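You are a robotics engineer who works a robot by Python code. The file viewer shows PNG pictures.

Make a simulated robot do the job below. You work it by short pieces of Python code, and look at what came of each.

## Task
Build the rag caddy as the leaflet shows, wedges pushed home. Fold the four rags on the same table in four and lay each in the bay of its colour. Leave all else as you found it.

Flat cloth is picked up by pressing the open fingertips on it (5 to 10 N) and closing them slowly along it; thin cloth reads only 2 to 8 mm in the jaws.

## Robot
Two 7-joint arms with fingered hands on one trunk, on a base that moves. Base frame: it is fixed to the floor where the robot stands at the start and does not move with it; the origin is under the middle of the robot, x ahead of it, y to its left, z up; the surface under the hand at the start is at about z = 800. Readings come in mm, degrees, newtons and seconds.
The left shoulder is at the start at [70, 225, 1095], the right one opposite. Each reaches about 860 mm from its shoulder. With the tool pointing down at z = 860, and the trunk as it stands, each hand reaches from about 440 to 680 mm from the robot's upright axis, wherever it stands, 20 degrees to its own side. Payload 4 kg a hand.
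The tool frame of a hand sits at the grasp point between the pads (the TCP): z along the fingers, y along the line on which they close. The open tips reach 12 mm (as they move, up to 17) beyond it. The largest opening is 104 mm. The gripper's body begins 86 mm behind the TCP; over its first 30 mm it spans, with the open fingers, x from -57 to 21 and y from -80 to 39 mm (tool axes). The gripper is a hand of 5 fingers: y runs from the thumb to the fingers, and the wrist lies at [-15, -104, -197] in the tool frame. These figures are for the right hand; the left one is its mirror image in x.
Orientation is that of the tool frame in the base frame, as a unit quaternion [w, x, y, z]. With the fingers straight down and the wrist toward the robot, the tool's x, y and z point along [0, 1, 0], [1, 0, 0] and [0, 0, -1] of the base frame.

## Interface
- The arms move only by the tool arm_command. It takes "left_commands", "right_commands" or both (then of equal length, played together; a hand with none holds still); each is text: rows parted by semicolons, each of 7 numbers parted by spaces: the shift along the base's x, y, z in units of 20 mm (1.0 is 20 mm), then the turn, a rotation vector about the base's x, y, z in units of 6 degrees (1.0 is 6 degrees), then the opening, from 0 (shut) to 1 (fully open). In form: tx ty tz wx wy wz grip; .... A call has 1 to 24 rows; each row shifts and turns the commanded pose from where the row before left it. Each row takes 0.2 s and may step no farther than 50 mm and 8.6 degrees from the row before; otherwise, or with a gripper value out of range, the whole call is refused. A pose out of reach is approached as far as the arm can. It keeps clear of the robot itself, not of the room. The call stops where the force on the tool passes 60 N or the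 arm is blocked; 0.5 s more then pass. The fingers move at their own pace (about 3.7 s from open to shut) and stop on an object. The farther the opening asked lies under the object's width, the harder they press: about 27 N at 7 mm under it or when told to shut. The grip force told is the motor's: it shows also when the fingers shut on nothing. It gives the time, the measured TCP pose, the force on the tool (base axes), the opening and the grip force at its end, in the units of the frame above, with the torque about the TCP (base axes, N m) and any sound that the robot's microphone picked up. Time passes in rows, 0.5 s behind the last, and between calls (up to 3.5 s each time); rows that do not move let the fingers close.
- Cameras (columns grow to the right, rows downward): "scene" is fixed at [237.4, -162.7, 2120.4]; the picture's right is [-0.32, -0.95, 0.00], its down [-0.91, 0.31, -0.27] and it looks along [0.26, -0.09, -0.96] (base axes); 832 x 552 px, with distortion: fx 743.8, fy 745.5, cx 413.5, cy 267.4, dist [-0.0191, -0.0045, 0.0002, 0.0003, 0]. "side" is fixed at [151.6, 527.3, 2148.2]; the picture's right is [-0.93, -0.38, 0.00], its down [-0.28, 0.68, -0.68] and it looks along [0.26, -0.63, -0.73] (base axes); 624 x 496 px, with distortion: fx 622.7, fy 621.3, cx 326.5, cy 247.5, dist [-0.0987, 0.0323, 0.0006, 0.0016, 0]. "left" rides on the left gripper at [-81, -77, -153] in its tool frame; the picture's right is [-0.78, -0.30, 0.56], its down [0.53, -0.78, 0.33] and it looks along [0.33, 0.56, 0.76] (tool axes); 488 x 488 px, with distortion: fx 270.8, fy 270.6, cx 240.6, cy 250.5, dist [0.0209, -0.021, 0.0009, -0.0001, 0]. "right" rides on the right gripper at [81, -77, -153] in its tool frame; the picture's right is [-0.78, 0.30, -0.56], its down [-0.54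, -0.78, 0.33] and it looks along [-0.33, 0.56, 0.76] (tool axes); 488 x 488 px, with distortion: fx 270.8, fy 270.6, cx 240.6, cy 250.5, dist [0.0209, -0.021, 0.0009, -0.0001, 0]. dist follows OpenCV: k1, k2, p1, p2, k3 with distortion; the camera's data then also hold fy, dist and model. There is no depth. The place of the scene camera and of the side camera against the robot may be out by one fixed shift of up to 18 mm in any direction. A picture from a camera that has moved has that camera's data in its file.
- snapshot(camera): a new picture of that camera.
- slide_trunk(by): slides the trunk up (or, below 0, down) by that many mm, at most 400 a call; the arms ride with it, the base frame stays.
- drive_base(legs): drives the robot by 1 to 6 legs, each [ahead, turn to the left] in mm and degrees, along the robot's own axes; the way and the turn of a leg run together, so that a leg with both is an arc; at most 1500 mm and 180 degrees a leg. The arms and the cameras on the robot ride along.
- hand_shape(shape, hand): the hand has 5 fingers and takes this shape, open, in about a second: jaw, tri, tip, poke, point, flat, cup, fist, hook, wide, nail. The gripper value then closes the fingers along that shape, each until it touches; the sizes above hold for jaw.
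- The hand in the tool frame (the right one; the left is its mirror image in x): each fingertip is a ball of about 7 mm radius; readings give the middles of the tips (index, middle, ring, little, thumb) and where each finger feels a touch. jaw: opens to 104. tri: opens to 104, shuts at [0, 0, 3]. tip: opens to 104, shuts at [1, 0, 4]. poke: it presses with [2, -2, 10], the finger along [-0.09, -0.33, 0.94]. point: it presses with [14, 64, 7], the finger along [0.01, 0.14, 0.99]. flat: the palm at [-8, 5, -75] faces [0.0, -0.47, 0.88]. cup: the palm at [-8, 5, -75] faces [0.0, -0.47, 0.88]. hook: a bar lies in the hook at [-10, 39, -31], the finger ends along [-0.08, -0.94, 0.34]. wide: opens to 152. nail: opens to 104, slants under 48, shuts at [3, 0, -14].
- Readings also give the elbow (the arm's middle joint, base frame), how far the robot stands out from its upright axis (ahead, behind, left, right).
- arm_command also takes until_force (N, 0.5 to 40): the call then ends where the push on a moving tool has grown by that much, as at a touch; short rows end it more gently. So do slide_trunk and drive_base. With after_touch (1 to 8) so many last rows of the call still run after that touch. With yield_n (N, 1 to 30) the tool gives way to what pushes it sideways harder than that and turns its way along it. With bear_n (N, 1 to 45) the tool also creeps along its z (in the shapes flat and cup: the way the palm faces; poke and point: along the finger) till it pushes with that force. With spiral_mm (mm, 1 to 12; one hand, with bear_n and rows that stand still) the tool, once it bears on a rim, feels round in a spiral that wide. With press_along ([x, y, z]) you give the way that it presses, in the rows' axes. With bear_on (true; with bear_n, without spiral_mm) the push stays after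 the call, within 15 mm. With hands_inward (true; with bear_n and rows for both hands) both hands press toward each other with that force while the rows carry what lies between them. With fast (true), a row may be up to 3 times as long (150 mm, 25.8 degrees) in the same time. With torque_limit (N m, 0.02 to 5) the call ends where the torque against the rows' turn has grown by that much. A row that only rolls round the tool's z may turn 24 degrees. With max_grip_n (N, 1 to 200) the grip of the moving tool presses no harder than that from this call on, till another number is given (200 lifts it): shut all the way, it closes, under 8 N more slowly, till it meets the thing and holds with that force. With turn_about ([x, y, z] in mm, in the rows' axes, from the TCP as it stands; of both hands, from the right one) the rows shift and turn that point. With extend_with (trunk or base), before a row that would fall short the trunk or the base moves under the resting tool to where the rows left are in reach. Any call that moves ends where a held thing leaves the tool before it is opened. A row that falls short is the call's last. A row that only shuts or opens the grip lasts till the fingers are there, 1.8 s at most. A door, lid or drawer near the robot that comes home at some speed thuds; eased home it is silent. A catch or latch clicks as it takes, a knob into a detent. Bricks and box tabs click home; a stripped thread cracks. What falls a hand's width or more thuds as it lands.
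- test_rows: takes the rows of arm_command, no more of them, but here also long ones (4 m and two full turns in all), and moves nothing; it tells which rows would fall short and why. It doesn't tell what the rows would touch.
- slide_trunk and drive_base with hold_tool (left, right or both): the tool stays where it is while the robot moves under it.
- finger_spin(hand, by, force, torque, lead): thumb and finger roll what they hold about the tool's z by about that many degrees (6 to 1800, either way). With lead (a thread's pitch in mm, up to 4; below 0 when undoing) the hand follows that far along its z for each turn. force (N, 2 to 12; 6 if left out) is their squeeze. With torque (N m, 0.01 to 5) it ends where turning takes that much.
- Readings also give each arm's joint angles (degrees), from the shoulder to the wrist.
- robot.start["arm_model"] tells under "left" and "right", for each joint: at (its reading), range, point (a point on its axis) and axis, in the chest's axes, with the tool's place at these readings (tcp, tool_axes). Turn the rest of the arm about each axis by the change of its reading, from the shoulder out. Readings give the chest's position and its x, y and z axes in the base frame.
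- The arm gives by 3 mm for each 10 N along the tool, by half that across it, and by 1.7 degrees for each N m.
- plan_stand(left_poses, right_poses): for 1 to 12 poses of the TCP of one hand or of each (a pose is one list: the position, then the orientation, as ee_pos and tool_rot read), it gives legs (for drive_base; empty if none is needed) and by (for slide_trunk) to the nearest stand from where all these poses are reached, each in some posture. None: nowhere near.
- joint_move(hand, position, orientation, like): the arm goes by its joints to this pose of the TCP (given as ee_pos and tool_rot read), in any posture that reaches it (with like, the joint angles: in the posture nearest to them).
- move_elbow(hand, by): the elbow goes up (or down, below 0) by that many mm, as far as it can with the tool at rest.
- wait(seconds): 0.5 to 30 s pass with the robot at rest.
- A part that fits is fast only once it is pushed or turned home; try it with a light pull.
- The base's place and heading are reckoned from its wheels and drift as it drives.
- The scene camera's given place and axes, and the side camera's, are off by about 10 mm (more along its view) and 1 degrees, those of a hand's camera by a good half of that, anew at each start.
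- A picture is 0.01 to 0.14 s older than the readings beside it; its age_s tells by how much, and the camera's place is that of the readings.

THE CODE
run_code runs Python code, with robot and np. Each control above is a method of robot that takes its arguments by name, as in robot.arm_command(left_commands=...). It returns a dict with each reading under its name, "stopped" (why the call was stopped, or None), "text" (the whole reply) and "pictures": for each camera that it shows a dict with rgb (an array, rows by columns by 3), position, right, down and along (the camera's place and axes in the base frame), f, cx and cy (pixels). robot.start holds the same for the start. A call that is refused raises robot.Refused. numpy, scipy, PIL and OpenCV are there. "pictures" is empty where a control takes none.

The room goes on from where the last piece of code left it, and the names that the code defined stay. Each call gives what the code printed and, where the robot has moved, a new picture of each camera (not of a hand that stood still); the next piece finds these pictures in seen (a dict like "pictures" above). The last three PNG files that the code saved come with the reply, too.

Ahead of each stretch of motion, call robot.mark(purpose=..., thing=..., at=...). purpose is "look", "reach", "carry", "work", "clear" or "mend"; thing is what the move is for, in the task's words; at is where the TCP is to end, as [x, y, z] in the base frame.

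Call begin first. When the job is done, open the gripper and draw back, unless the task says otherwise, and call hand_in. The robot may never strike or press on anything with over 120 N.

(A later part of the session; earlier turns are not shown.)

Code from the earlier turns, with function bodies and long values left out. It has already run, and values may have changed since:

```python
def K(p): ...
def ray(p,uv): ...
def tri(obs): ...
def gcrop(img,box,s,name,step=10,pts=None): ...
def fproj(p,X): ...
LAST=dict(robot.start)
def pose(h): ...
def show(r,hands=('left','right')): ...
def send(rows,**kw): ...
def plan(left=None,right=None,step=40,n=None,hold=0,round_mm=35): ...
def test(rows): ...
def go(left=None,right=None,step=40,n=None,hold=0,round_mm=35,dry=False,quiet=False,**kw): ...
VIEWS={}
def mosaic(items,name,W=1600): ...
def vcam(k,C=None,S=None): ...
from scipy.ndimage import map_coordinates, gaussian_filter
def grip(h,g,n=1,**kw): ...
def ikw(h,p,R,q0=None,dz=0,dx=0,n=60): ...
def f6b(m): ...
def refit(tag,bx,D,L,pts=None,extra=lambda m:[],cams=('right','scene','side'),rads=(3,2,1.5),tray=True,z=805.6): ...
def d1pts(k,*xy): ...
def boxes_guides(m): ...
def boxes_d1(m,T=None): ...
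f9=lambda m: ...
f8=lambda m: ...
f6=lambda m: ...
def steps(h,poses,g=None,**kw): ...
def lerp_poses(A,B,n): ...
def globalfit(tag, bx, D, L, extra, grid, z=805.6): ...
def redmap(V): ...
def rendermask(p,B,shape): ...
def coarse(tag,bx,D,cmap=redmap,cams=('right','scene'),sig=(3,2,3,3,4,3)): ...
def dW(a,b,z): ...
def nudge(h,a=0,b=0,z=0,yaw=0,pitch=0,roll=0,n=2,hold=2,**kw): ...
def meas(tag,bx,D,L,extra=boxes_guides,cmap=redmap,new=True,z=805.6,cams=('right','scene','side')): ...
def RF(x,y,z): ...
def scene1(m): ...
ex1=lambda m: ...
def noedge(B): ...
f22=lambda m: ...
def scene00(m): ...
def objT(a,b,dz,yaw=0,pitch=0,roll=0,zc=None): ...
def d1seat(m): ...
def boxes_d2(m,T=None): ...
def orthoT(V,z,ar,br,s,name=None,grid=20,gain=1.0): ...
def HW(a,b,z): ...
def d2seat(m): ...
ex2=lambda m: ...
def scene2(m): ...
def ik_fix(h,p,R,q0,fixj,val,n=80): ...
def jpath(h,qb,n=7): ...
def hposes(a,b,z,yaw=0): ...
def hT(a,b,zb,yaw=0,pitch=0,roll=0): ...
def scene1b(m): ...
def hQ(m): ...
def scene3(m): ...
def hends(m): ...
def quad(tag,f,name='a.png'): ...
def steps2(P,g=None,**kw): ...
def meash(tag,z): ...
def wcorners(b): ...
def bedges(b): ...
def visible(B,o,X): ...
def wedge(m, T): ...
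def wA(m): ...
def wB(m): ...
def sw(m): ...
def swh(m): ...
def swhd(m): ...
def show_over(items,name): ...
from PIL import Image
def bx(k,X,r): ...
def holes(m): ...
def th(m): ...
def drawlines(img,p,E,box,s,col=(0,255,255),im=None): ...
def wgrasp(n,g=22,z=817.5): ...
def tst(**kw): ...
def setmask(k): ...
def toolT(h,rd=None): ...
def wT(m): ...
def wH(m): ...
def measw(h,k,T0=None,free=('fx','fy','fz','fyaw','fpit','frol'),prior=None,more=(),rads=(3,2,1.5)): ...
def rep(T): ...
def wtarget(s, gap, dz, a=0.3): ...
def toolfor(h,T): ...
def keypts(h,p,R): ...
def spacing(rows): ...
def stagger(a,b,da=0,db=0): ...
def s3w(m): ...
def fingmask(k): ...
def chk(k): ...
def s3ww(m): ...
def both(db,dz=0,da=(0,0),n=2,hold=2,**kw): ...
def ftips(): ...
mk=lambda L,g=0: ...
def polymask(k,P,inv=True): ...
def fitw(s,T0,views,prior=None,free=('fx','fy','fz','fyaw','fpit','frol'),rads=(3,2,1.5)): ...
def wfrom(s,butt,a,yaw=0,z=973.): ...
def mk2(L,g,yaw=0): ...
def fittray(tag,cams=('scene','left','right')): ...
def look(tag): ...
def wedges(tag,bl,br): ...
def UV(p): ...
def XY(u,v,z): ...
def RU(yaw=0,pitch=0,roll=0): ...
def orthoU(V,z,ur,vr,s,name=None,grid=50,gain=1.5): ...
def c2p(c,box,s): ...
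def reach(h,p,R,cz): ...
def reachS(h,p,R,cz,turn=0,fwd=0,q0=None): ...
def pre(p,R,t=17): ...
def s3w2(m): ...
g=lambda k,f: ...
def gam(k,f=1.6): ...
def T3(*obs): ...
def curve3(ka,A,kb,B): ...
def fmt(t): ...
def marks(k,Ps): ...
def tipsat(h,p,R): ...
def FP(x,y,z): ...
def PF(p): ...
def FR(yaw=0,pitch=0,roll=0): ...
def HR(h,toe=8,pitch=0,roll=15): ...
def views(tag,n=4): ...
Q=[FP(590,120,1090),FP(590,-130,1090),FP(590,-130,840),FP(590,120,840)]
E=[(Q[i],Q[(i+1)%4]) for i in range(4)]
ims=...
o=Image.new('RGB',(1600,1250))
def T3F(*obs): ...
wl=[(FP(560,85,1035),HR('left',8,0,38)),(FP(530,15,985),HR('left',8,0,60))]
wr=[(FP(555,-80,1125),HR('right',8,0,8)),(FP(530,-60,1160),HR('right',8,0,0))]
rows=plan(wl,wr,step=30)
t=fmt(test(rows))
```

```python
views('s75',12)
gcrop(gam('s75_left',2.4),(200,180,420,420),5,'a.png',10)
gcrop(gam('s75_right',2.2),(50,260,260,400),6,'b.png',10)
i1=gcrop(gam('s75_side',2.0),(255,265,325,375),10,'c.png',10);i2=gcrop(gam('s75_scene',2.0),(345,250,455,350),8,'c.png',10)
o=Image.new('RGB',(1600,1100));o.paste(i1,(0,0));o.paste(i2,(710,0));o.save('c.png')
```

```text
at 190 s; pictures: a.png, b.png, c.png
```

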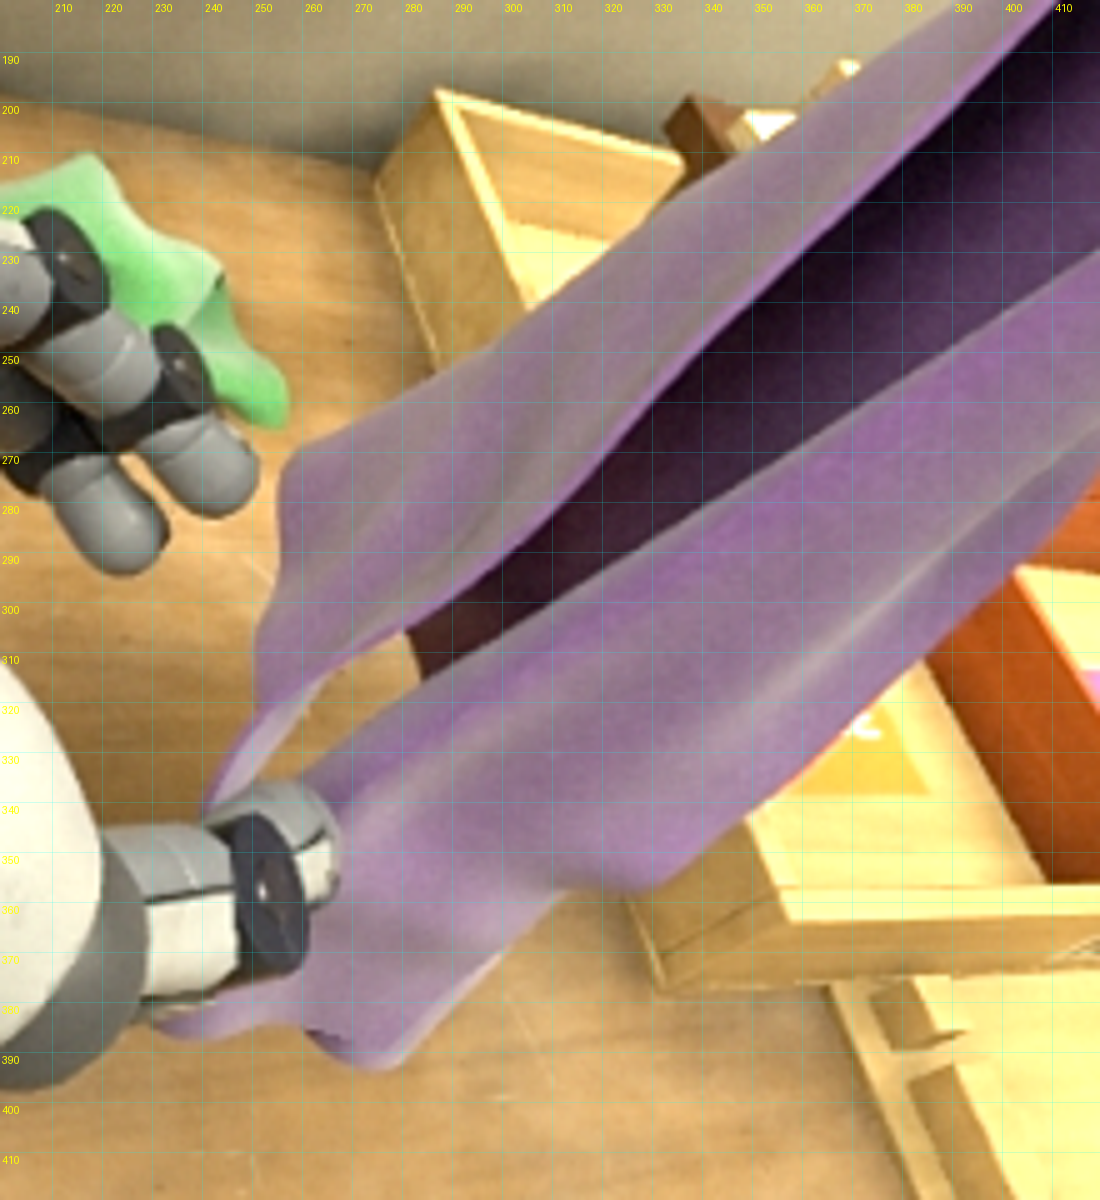

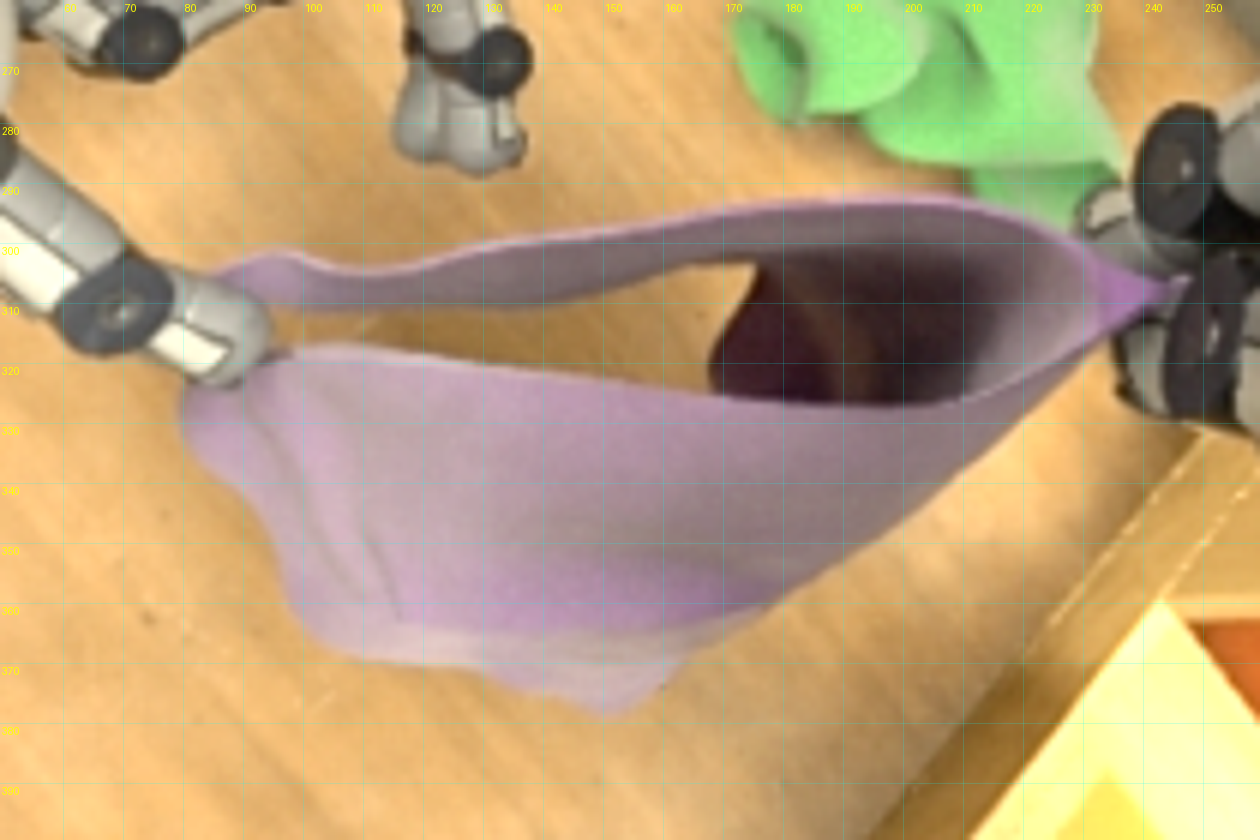

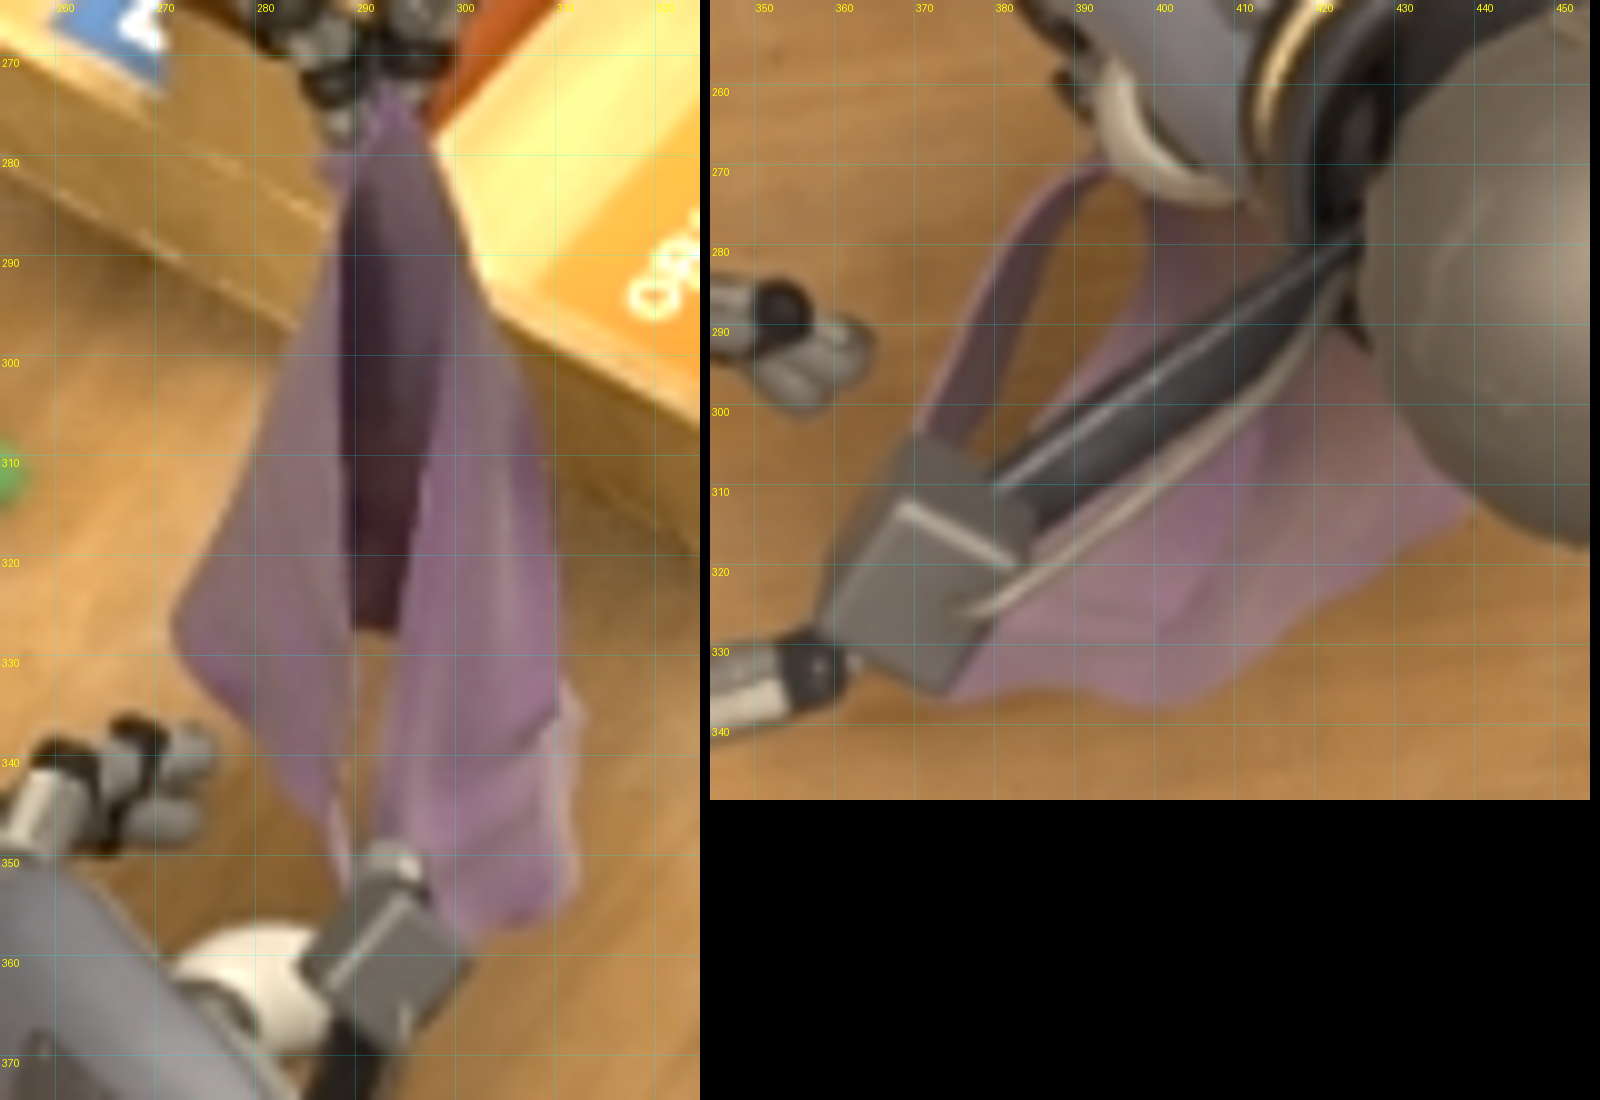

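```python
def cmask(k,col):
    f=gaussian_filter(VIEWS[k]['rgb'].astype(float),(.5,.5,0));R_,G_,B_=f[...,0],f[...,1],f[...,2];s=R_+G_+B_+10
    if col=='purple': return ((R_+B_)/2-G_)/s>0.018
    if col=='blue': return (B_-R_)/s>0.075
    if col=='green': return (G_-R_)/s>0.035
    if col=='orange': return ((R_-G_)/s>0.255)&((G_-B_)/s>0.12)
print(T3F(('s75_left',(282.5,310)),('s75_right',(168,320)),('s75_side',(292,328))))
print('near low',T3F(('s75_left',(275,393)),('s75_right',(150,378))),T3F(('s75_left',(275,393)),('s75_right',(103,367))),T3F(('s75_left',(275,393)),('s75_side',(312,354))),T3F(('s75_left',(275,393)),('s75_scene',(402,338))))
print('near low2',T3F(('s75_left',(328,357)),('s75_right',(150,378))),T3F(('s75_right',(150,378)),('s75_scene',(440,313))),T3F(('s75_right',(150,378)),('s75_side',(313,336))))
print('near tip',T3F(('s75_left',(233,386)),('s75_right',(80,329))),T3F(('s75_right',(80,329)),('s75_scene',(373,337))))
print('far bulge',T3F(('s75_left',(256,273)),('s75_side',(271.5,327))))
print('far tip',T3F(('s75_left',(241,340)),('s75_right',(86,305))),T3F(('s75_left',(241,340)),('s75_side',(289.5,354))))
p,R=pose('left');print([PF(p+R@np.array(t)) for t in LAST['left_fingertips']])
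def curveF(ka,A,kb,B,z0=800,z1=1200):
    pa,pb=vcam(ka),vcam(kb);B=np.array(B,float);t=np.linspace(0,len(B)-1,600);Bd=np.c_[np.interp(t,range(len(B)),B[:,0]),np.interp(t,range(len(B)),B[:,1])]
    from scipy.spatial import cKDTree
    tr=cKDTree(Bd);out=[]
    for uv in A:
        X=pa['position']+np.arange(60,1500,.5)[:,None]*ray(pa,np.array(uv,float))[0];X=X[(X[:,2]>z0)&(X[:,2]<z1)];d,i=tr.query(fproj(pb,X));j=d.argmin();out.append(np.r_[PF(X[j]),d[j].round(1)])
    return np.array(out)
print('far rim',curveF('s75_left',[(408,181),(370,222),(338,250),(310,283),(282,305),(264,315),(250,334)],'s75_right',[(235,302),(215,294),(195,292),(165,295),(130,300),(112,304),(95,301),(85,306)]))
print('near rim',curveF('s75_left',[(419,229),(370,262),(330,286),(285,315),(262,334)],'s75_right',[(235,312),(215,325),(195,327.5),(170,326),(140,321),(110,317),(98,318)]))
```

```text
(array([545.3, -67.1, 938.4]), [8.5, 14.4, 7.6])
near low (array([ 498.4, -131.9,  768.2]), [14.0, 14.0]) (array([478.8, -38.3, 901. ]), [0.3, 0.3]) (array([479.4, -40.8, 897.9]), [0.3, 0.3]) (array([478.6, -32.9, 909. ]), [0.2, 0.2])
near low2 (array([488.2, -89.4, 931. ]), [3.5, 3.5]) (array([ 503.7, -113.8,  848. ]), [1.6, 1.6]) (array([ 498.4, -105.6,  874.8]), [0.4, 0.4])
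near tip (array([495.1,  13.3, 932.4]), [1.1, 1.1]) (array([501.3,  11.9, 894.1]), [1.1, 1.1])
far bulge (array([590.3, -67.9, 923.4]), [0.4, 0.4])
far tip (array([509.6,  24.6, 985.7]), [0.6, 0.6]) (array([ 495.8,   56.8, 1035.4]), [1.1, 1.1])
[array([552.9,   5.4, 989.9]), array([555.1,  13.1, 973.5]), array([530.7,  76.2, 989.3]), array([532.1,  88.7, 984. ]), array([501.2,  17.2, 982.1])]
far rim [[ 520.   -13.5 1099.4    0.2]
 [ 515.5   -4.4 1079.3    0.2]
 [ 515.1    0.1 1060.6    0.1]
 [ 509.2   10.6 1043.3    0.1]
 [ 507.6   20.2 1027.9    0.1]
 [ 510.8   20.9 1012.     0.1]
 [ 507.6   24.1  996.4    0.1]]
near rim [[ 503.8  -21.7 1086.2    0.1]
 [ 504.5  -13.3 1062.4    0.1]
 [ 508.   -10.7 1036.5    0. ]
 [ 511.1   -3.2 1000.8    0.1]
 [ 510.4    3.2  978.7    0. ]]
at 190 s; pictures: none, as the robot has not moved
```

```python
r=go(left=[(FP(530,45,980),HR('left',8,0,63),.35),(FP(528,62,950),HR('left',8,0,70),.35)],step=25,hold=1)
views('s76',12)
gcrop(gam('s76_left',2.4),(200,180,420,420),5,'a.png',10)
gcrop(gam('s76_right',2.2),(20,260,260,400),6,'b.png',10)
i1=gcrop(gam('s76_side',2.0),(255,275,325,385),10,'c.png',10);i2=gcrop(gam('s76_scene',2.0),(335,255,445,355),8,'c.png',10)
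o=Image.new('RGB',(1600,1100));o.paste(i1,(0,0));o.paste(i2,(710,0));o.save('c.png')
```

```text
t 191.8 stopped: None
  left [501.7, -108.4, 949.6] ypr [ -3.6  -0.1 -70.1] F [-1.7, -1.9, -0.3] M [-0.04, 0.34, 0.61] w 37.4 gf 0.1 q [ 55.  56. -73. 108. 111. -14.  34.] el [180.0, 295.0, 1042.0]
  > left joints allow a turn about the tool's z of: [0.0, 0.0]
at 193 s; pictures: scene, left, side, a.png, b.png, c.png
```

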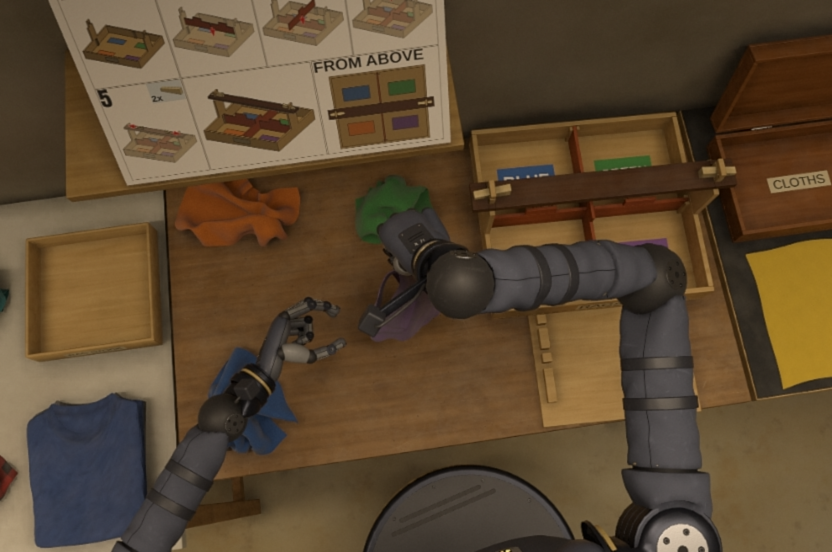

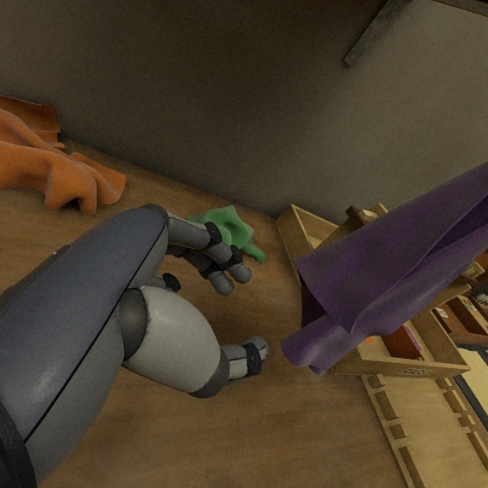

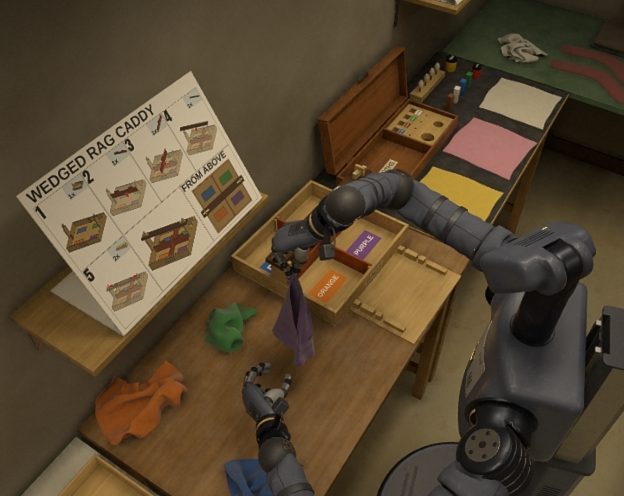

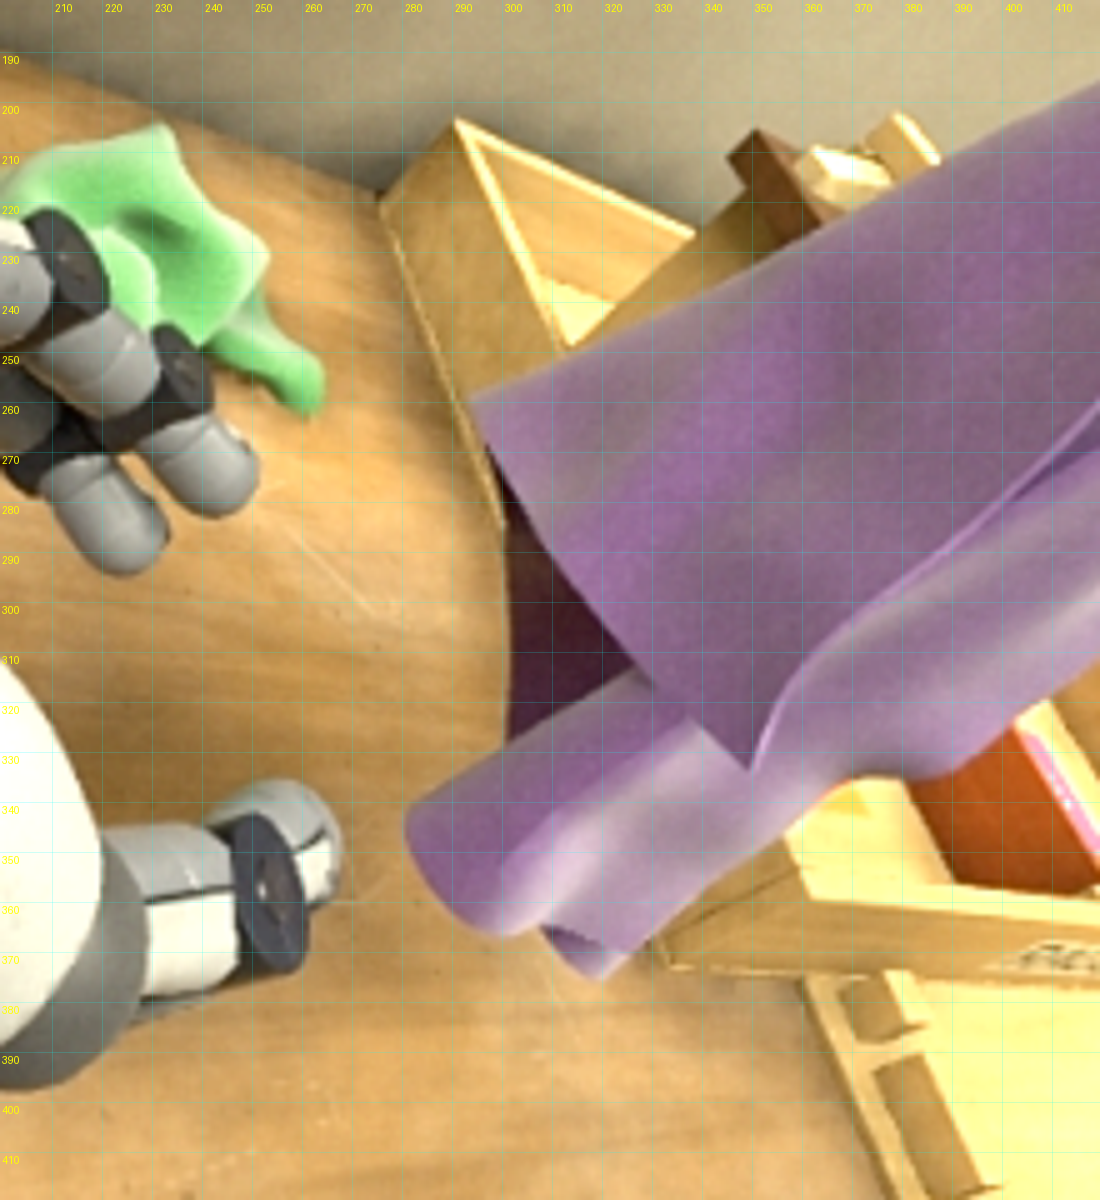

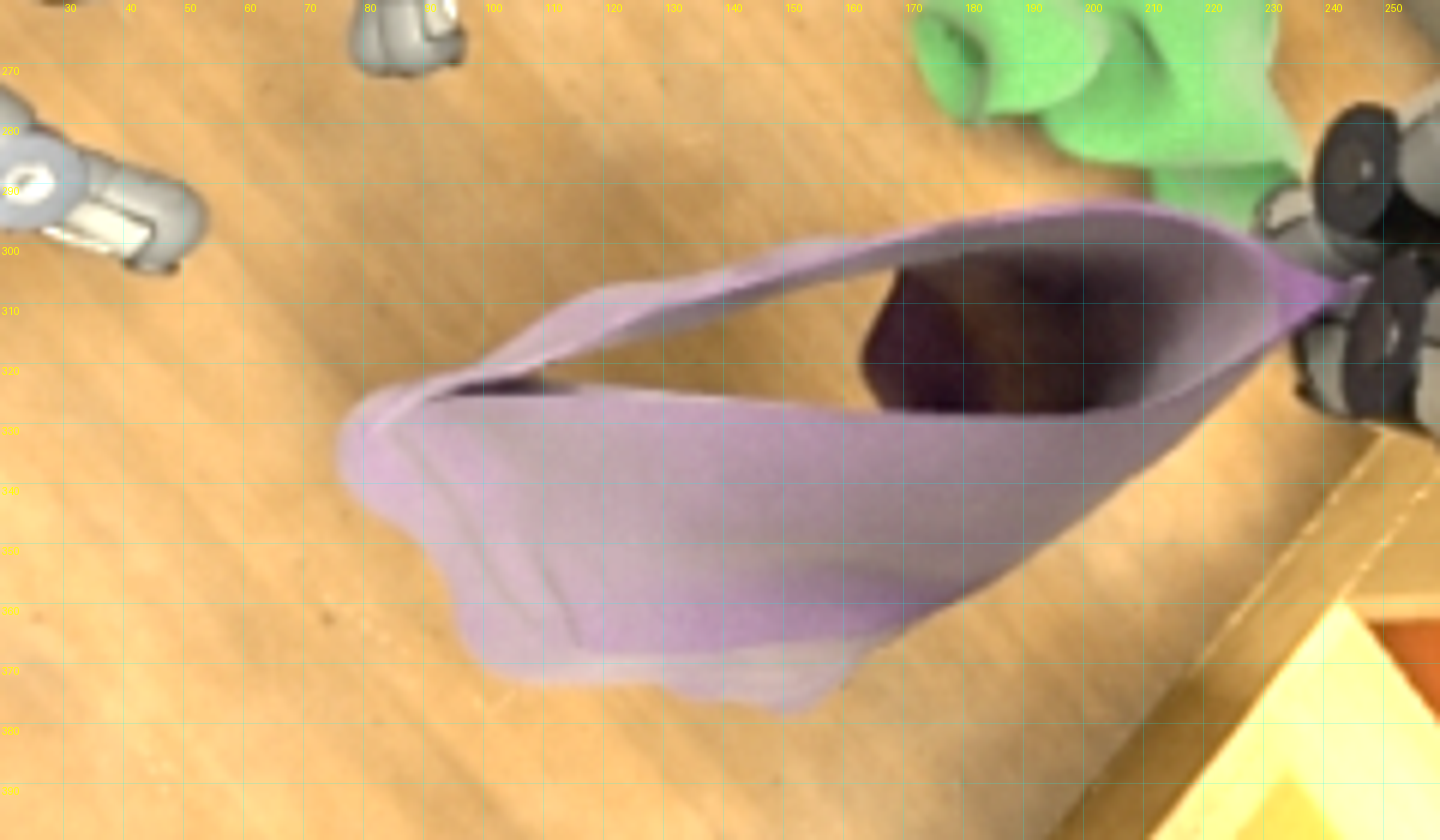

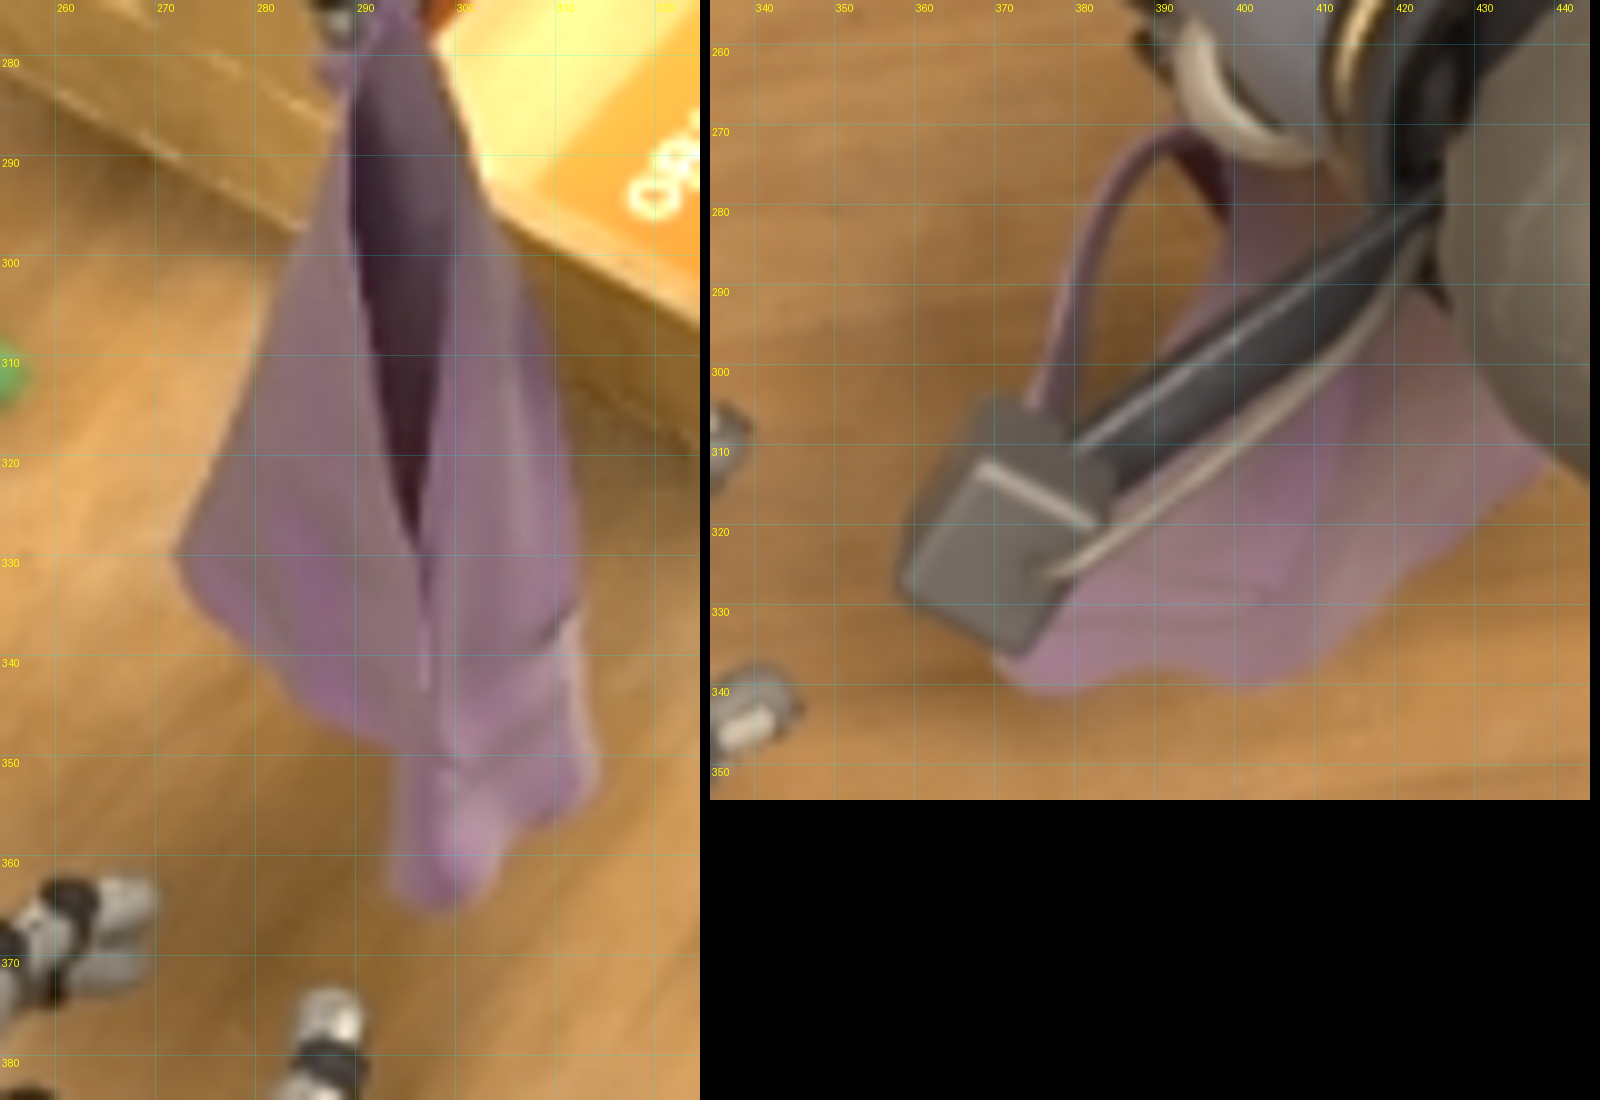

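```python
print('P1',T3F(('s76_left',(349.5,334)),('s76_right',(82,331))),T3F(('s76_left',(349.5,334)),('s76_right',(82,331)),('s76_side',(301.5,352))))
print('far bulge',T3F(('s76_left',(293.5,260)),('s76_side',(271.7,330))))
print('e1',curveF('s76_left',[(353,322),(358,312),(372,300),(395,282),(419,259)],'s76_right',[(82,331),(90,325),(100,321),(112,316),(125,311),(140,305),(160,299),(180,295),(205,293),(225,298)]))
print('e2',curveF('s76_left',[(337,323),(328,313),(318,301),(308,287),(300,272)],'s76_side',[(301.5,352),(293,349),(285,345.5),(280,340.5),(274,335),(271.7,330)]))
print('roll',T3F(('s76_left',(292,358)),('s76_side',(298.5,364)),('s76_scene',(376,339))),T3F(('s76_left',(319,375)),('s76_side',(313,355)),('s76_scene',(402,340))))
print('roll side',curveF('s76_left',[(283,341),(300,328),(326,314)],'s76_side',[(293.5,363),(293.5,350),(295,330)]))
```

```text
P1 (array([487.5,  10.9, 982.2]), [1.3, 1.3]) (array([487.1,  11.4, 981.7]), [1.0, 1.9, 1.4])
far bulge (array([580.7, -51. , 938.7]), [1.4, 1.4])
e1 [[ 491.3   10.2  988.5    0.1]
 [ 494.9    9.2  994.8    0.2]
 [ 496.7    7.3 1006.2    0.2]
 [ 498.7    4.7 1023.2    0.2]
 [ 502.7    1.  1040.7    0.2]]
e2 [[496.    9.3 977.6   0. ]
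 [505.1   6.4 974.1   0. ]
 [516.8   2.5 970.    0. ]
 [531.5  -2.8 965.8   0. ]
 [551.6 -18.6 957.3   0. ]]
roll (array([492.4,   8.9, 925.7]), [1.3, 3.1, 2.6]) (array([474.1, -31.3, 911.6]), [0.3, 0.6, 0.7])
roll side [[504.9  15.9 933.    0. ]
 [507.1   8.4 947.7   0. ]
 [503.4  16.5 978.3   0. ]]
at 193 s; pictures: none, as the robot has not moved
```

```python
wl=[(FP(545,68,992),HR('left',4,0,66),.35)]
wr=[(FP(530,-60,1160),HR('right',-42,0,0))]
rows=plan(wl,wr,step=35,hold=1);print(len(rows['left']),spacing(rows));t=fmt(test(rows));print(t)
if 'every row' in t:
    r=send(rows);show(r)
```

```text
10 [240, 236, 232, 228, 224, 220, 216, 213, 211, 211]
every row is in reach
t 195.2 stopped: None
  left [517.5, -100.6, 992.5] ypr [  0.3   0.2 -65.9] F [-3.7, -2.1, 0.5] M [0.11, 0.15, 0.66] w 37.4 gf 0.0 q [ 76.  58. -90. 111.  84. -11.  70.] el [196.0, 304.0, 1106.0]
  right [512.3, -229.4, 1159.7] ypr [-37.4  -0.1   0.1] F [-3.1, -1.4, 0.5] M [0.28, -0.14, 0.19] w 0.0 gf 26.6 q [ 120.   16.  -92.   90.   84. -111.  109.] el [349.0, -478.0, 1315.0]
  > left joints allow a turn about the tool's z of: [0.0, -170.0]
  > right joints allow a turn about the tool's z of: [70.0, -190.0]
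at 196 s; pictures: scene, right, left, side
```

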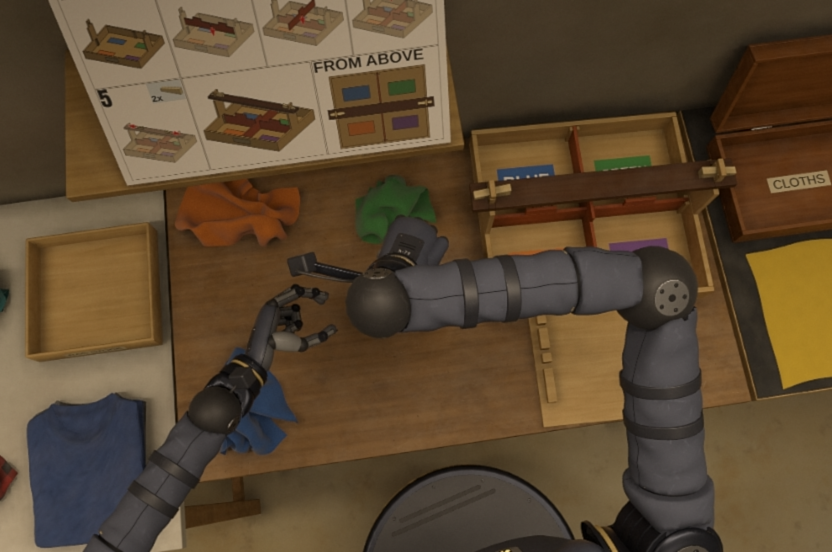

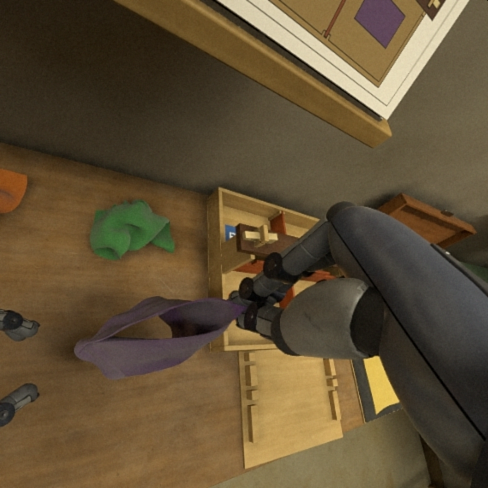

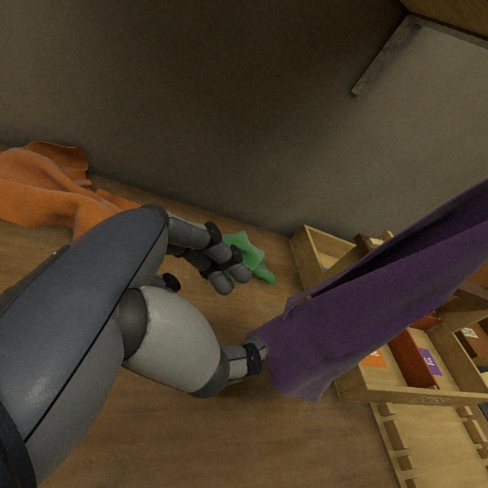

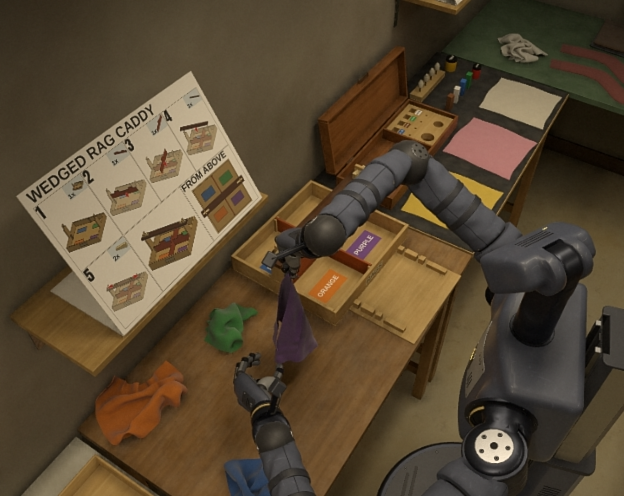

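```python
views('s77',12)
gcrop(gam('s77_left',2.4),(200,180,420,420),5,'a.png',10)
X=FP(540,0,980)
gcrop(gam('s77_right',2.2),(20,260,260,420),6,'b.png',10)
i1=gcrop(gam('s77_side',2.0),(240,275,310,385),10,'c.png',10);i2=gcrop(gam('s77_scene',2.0),(320,245,430,345),8,'c.png',10)
o=Image.new('RGB',(1600,1100));o.paste(i1,(0,0));o.paste(i2,(710,0));o.save('c.png')
```

```text
at 196 s; pictures: a.png, b.png, c.png
```

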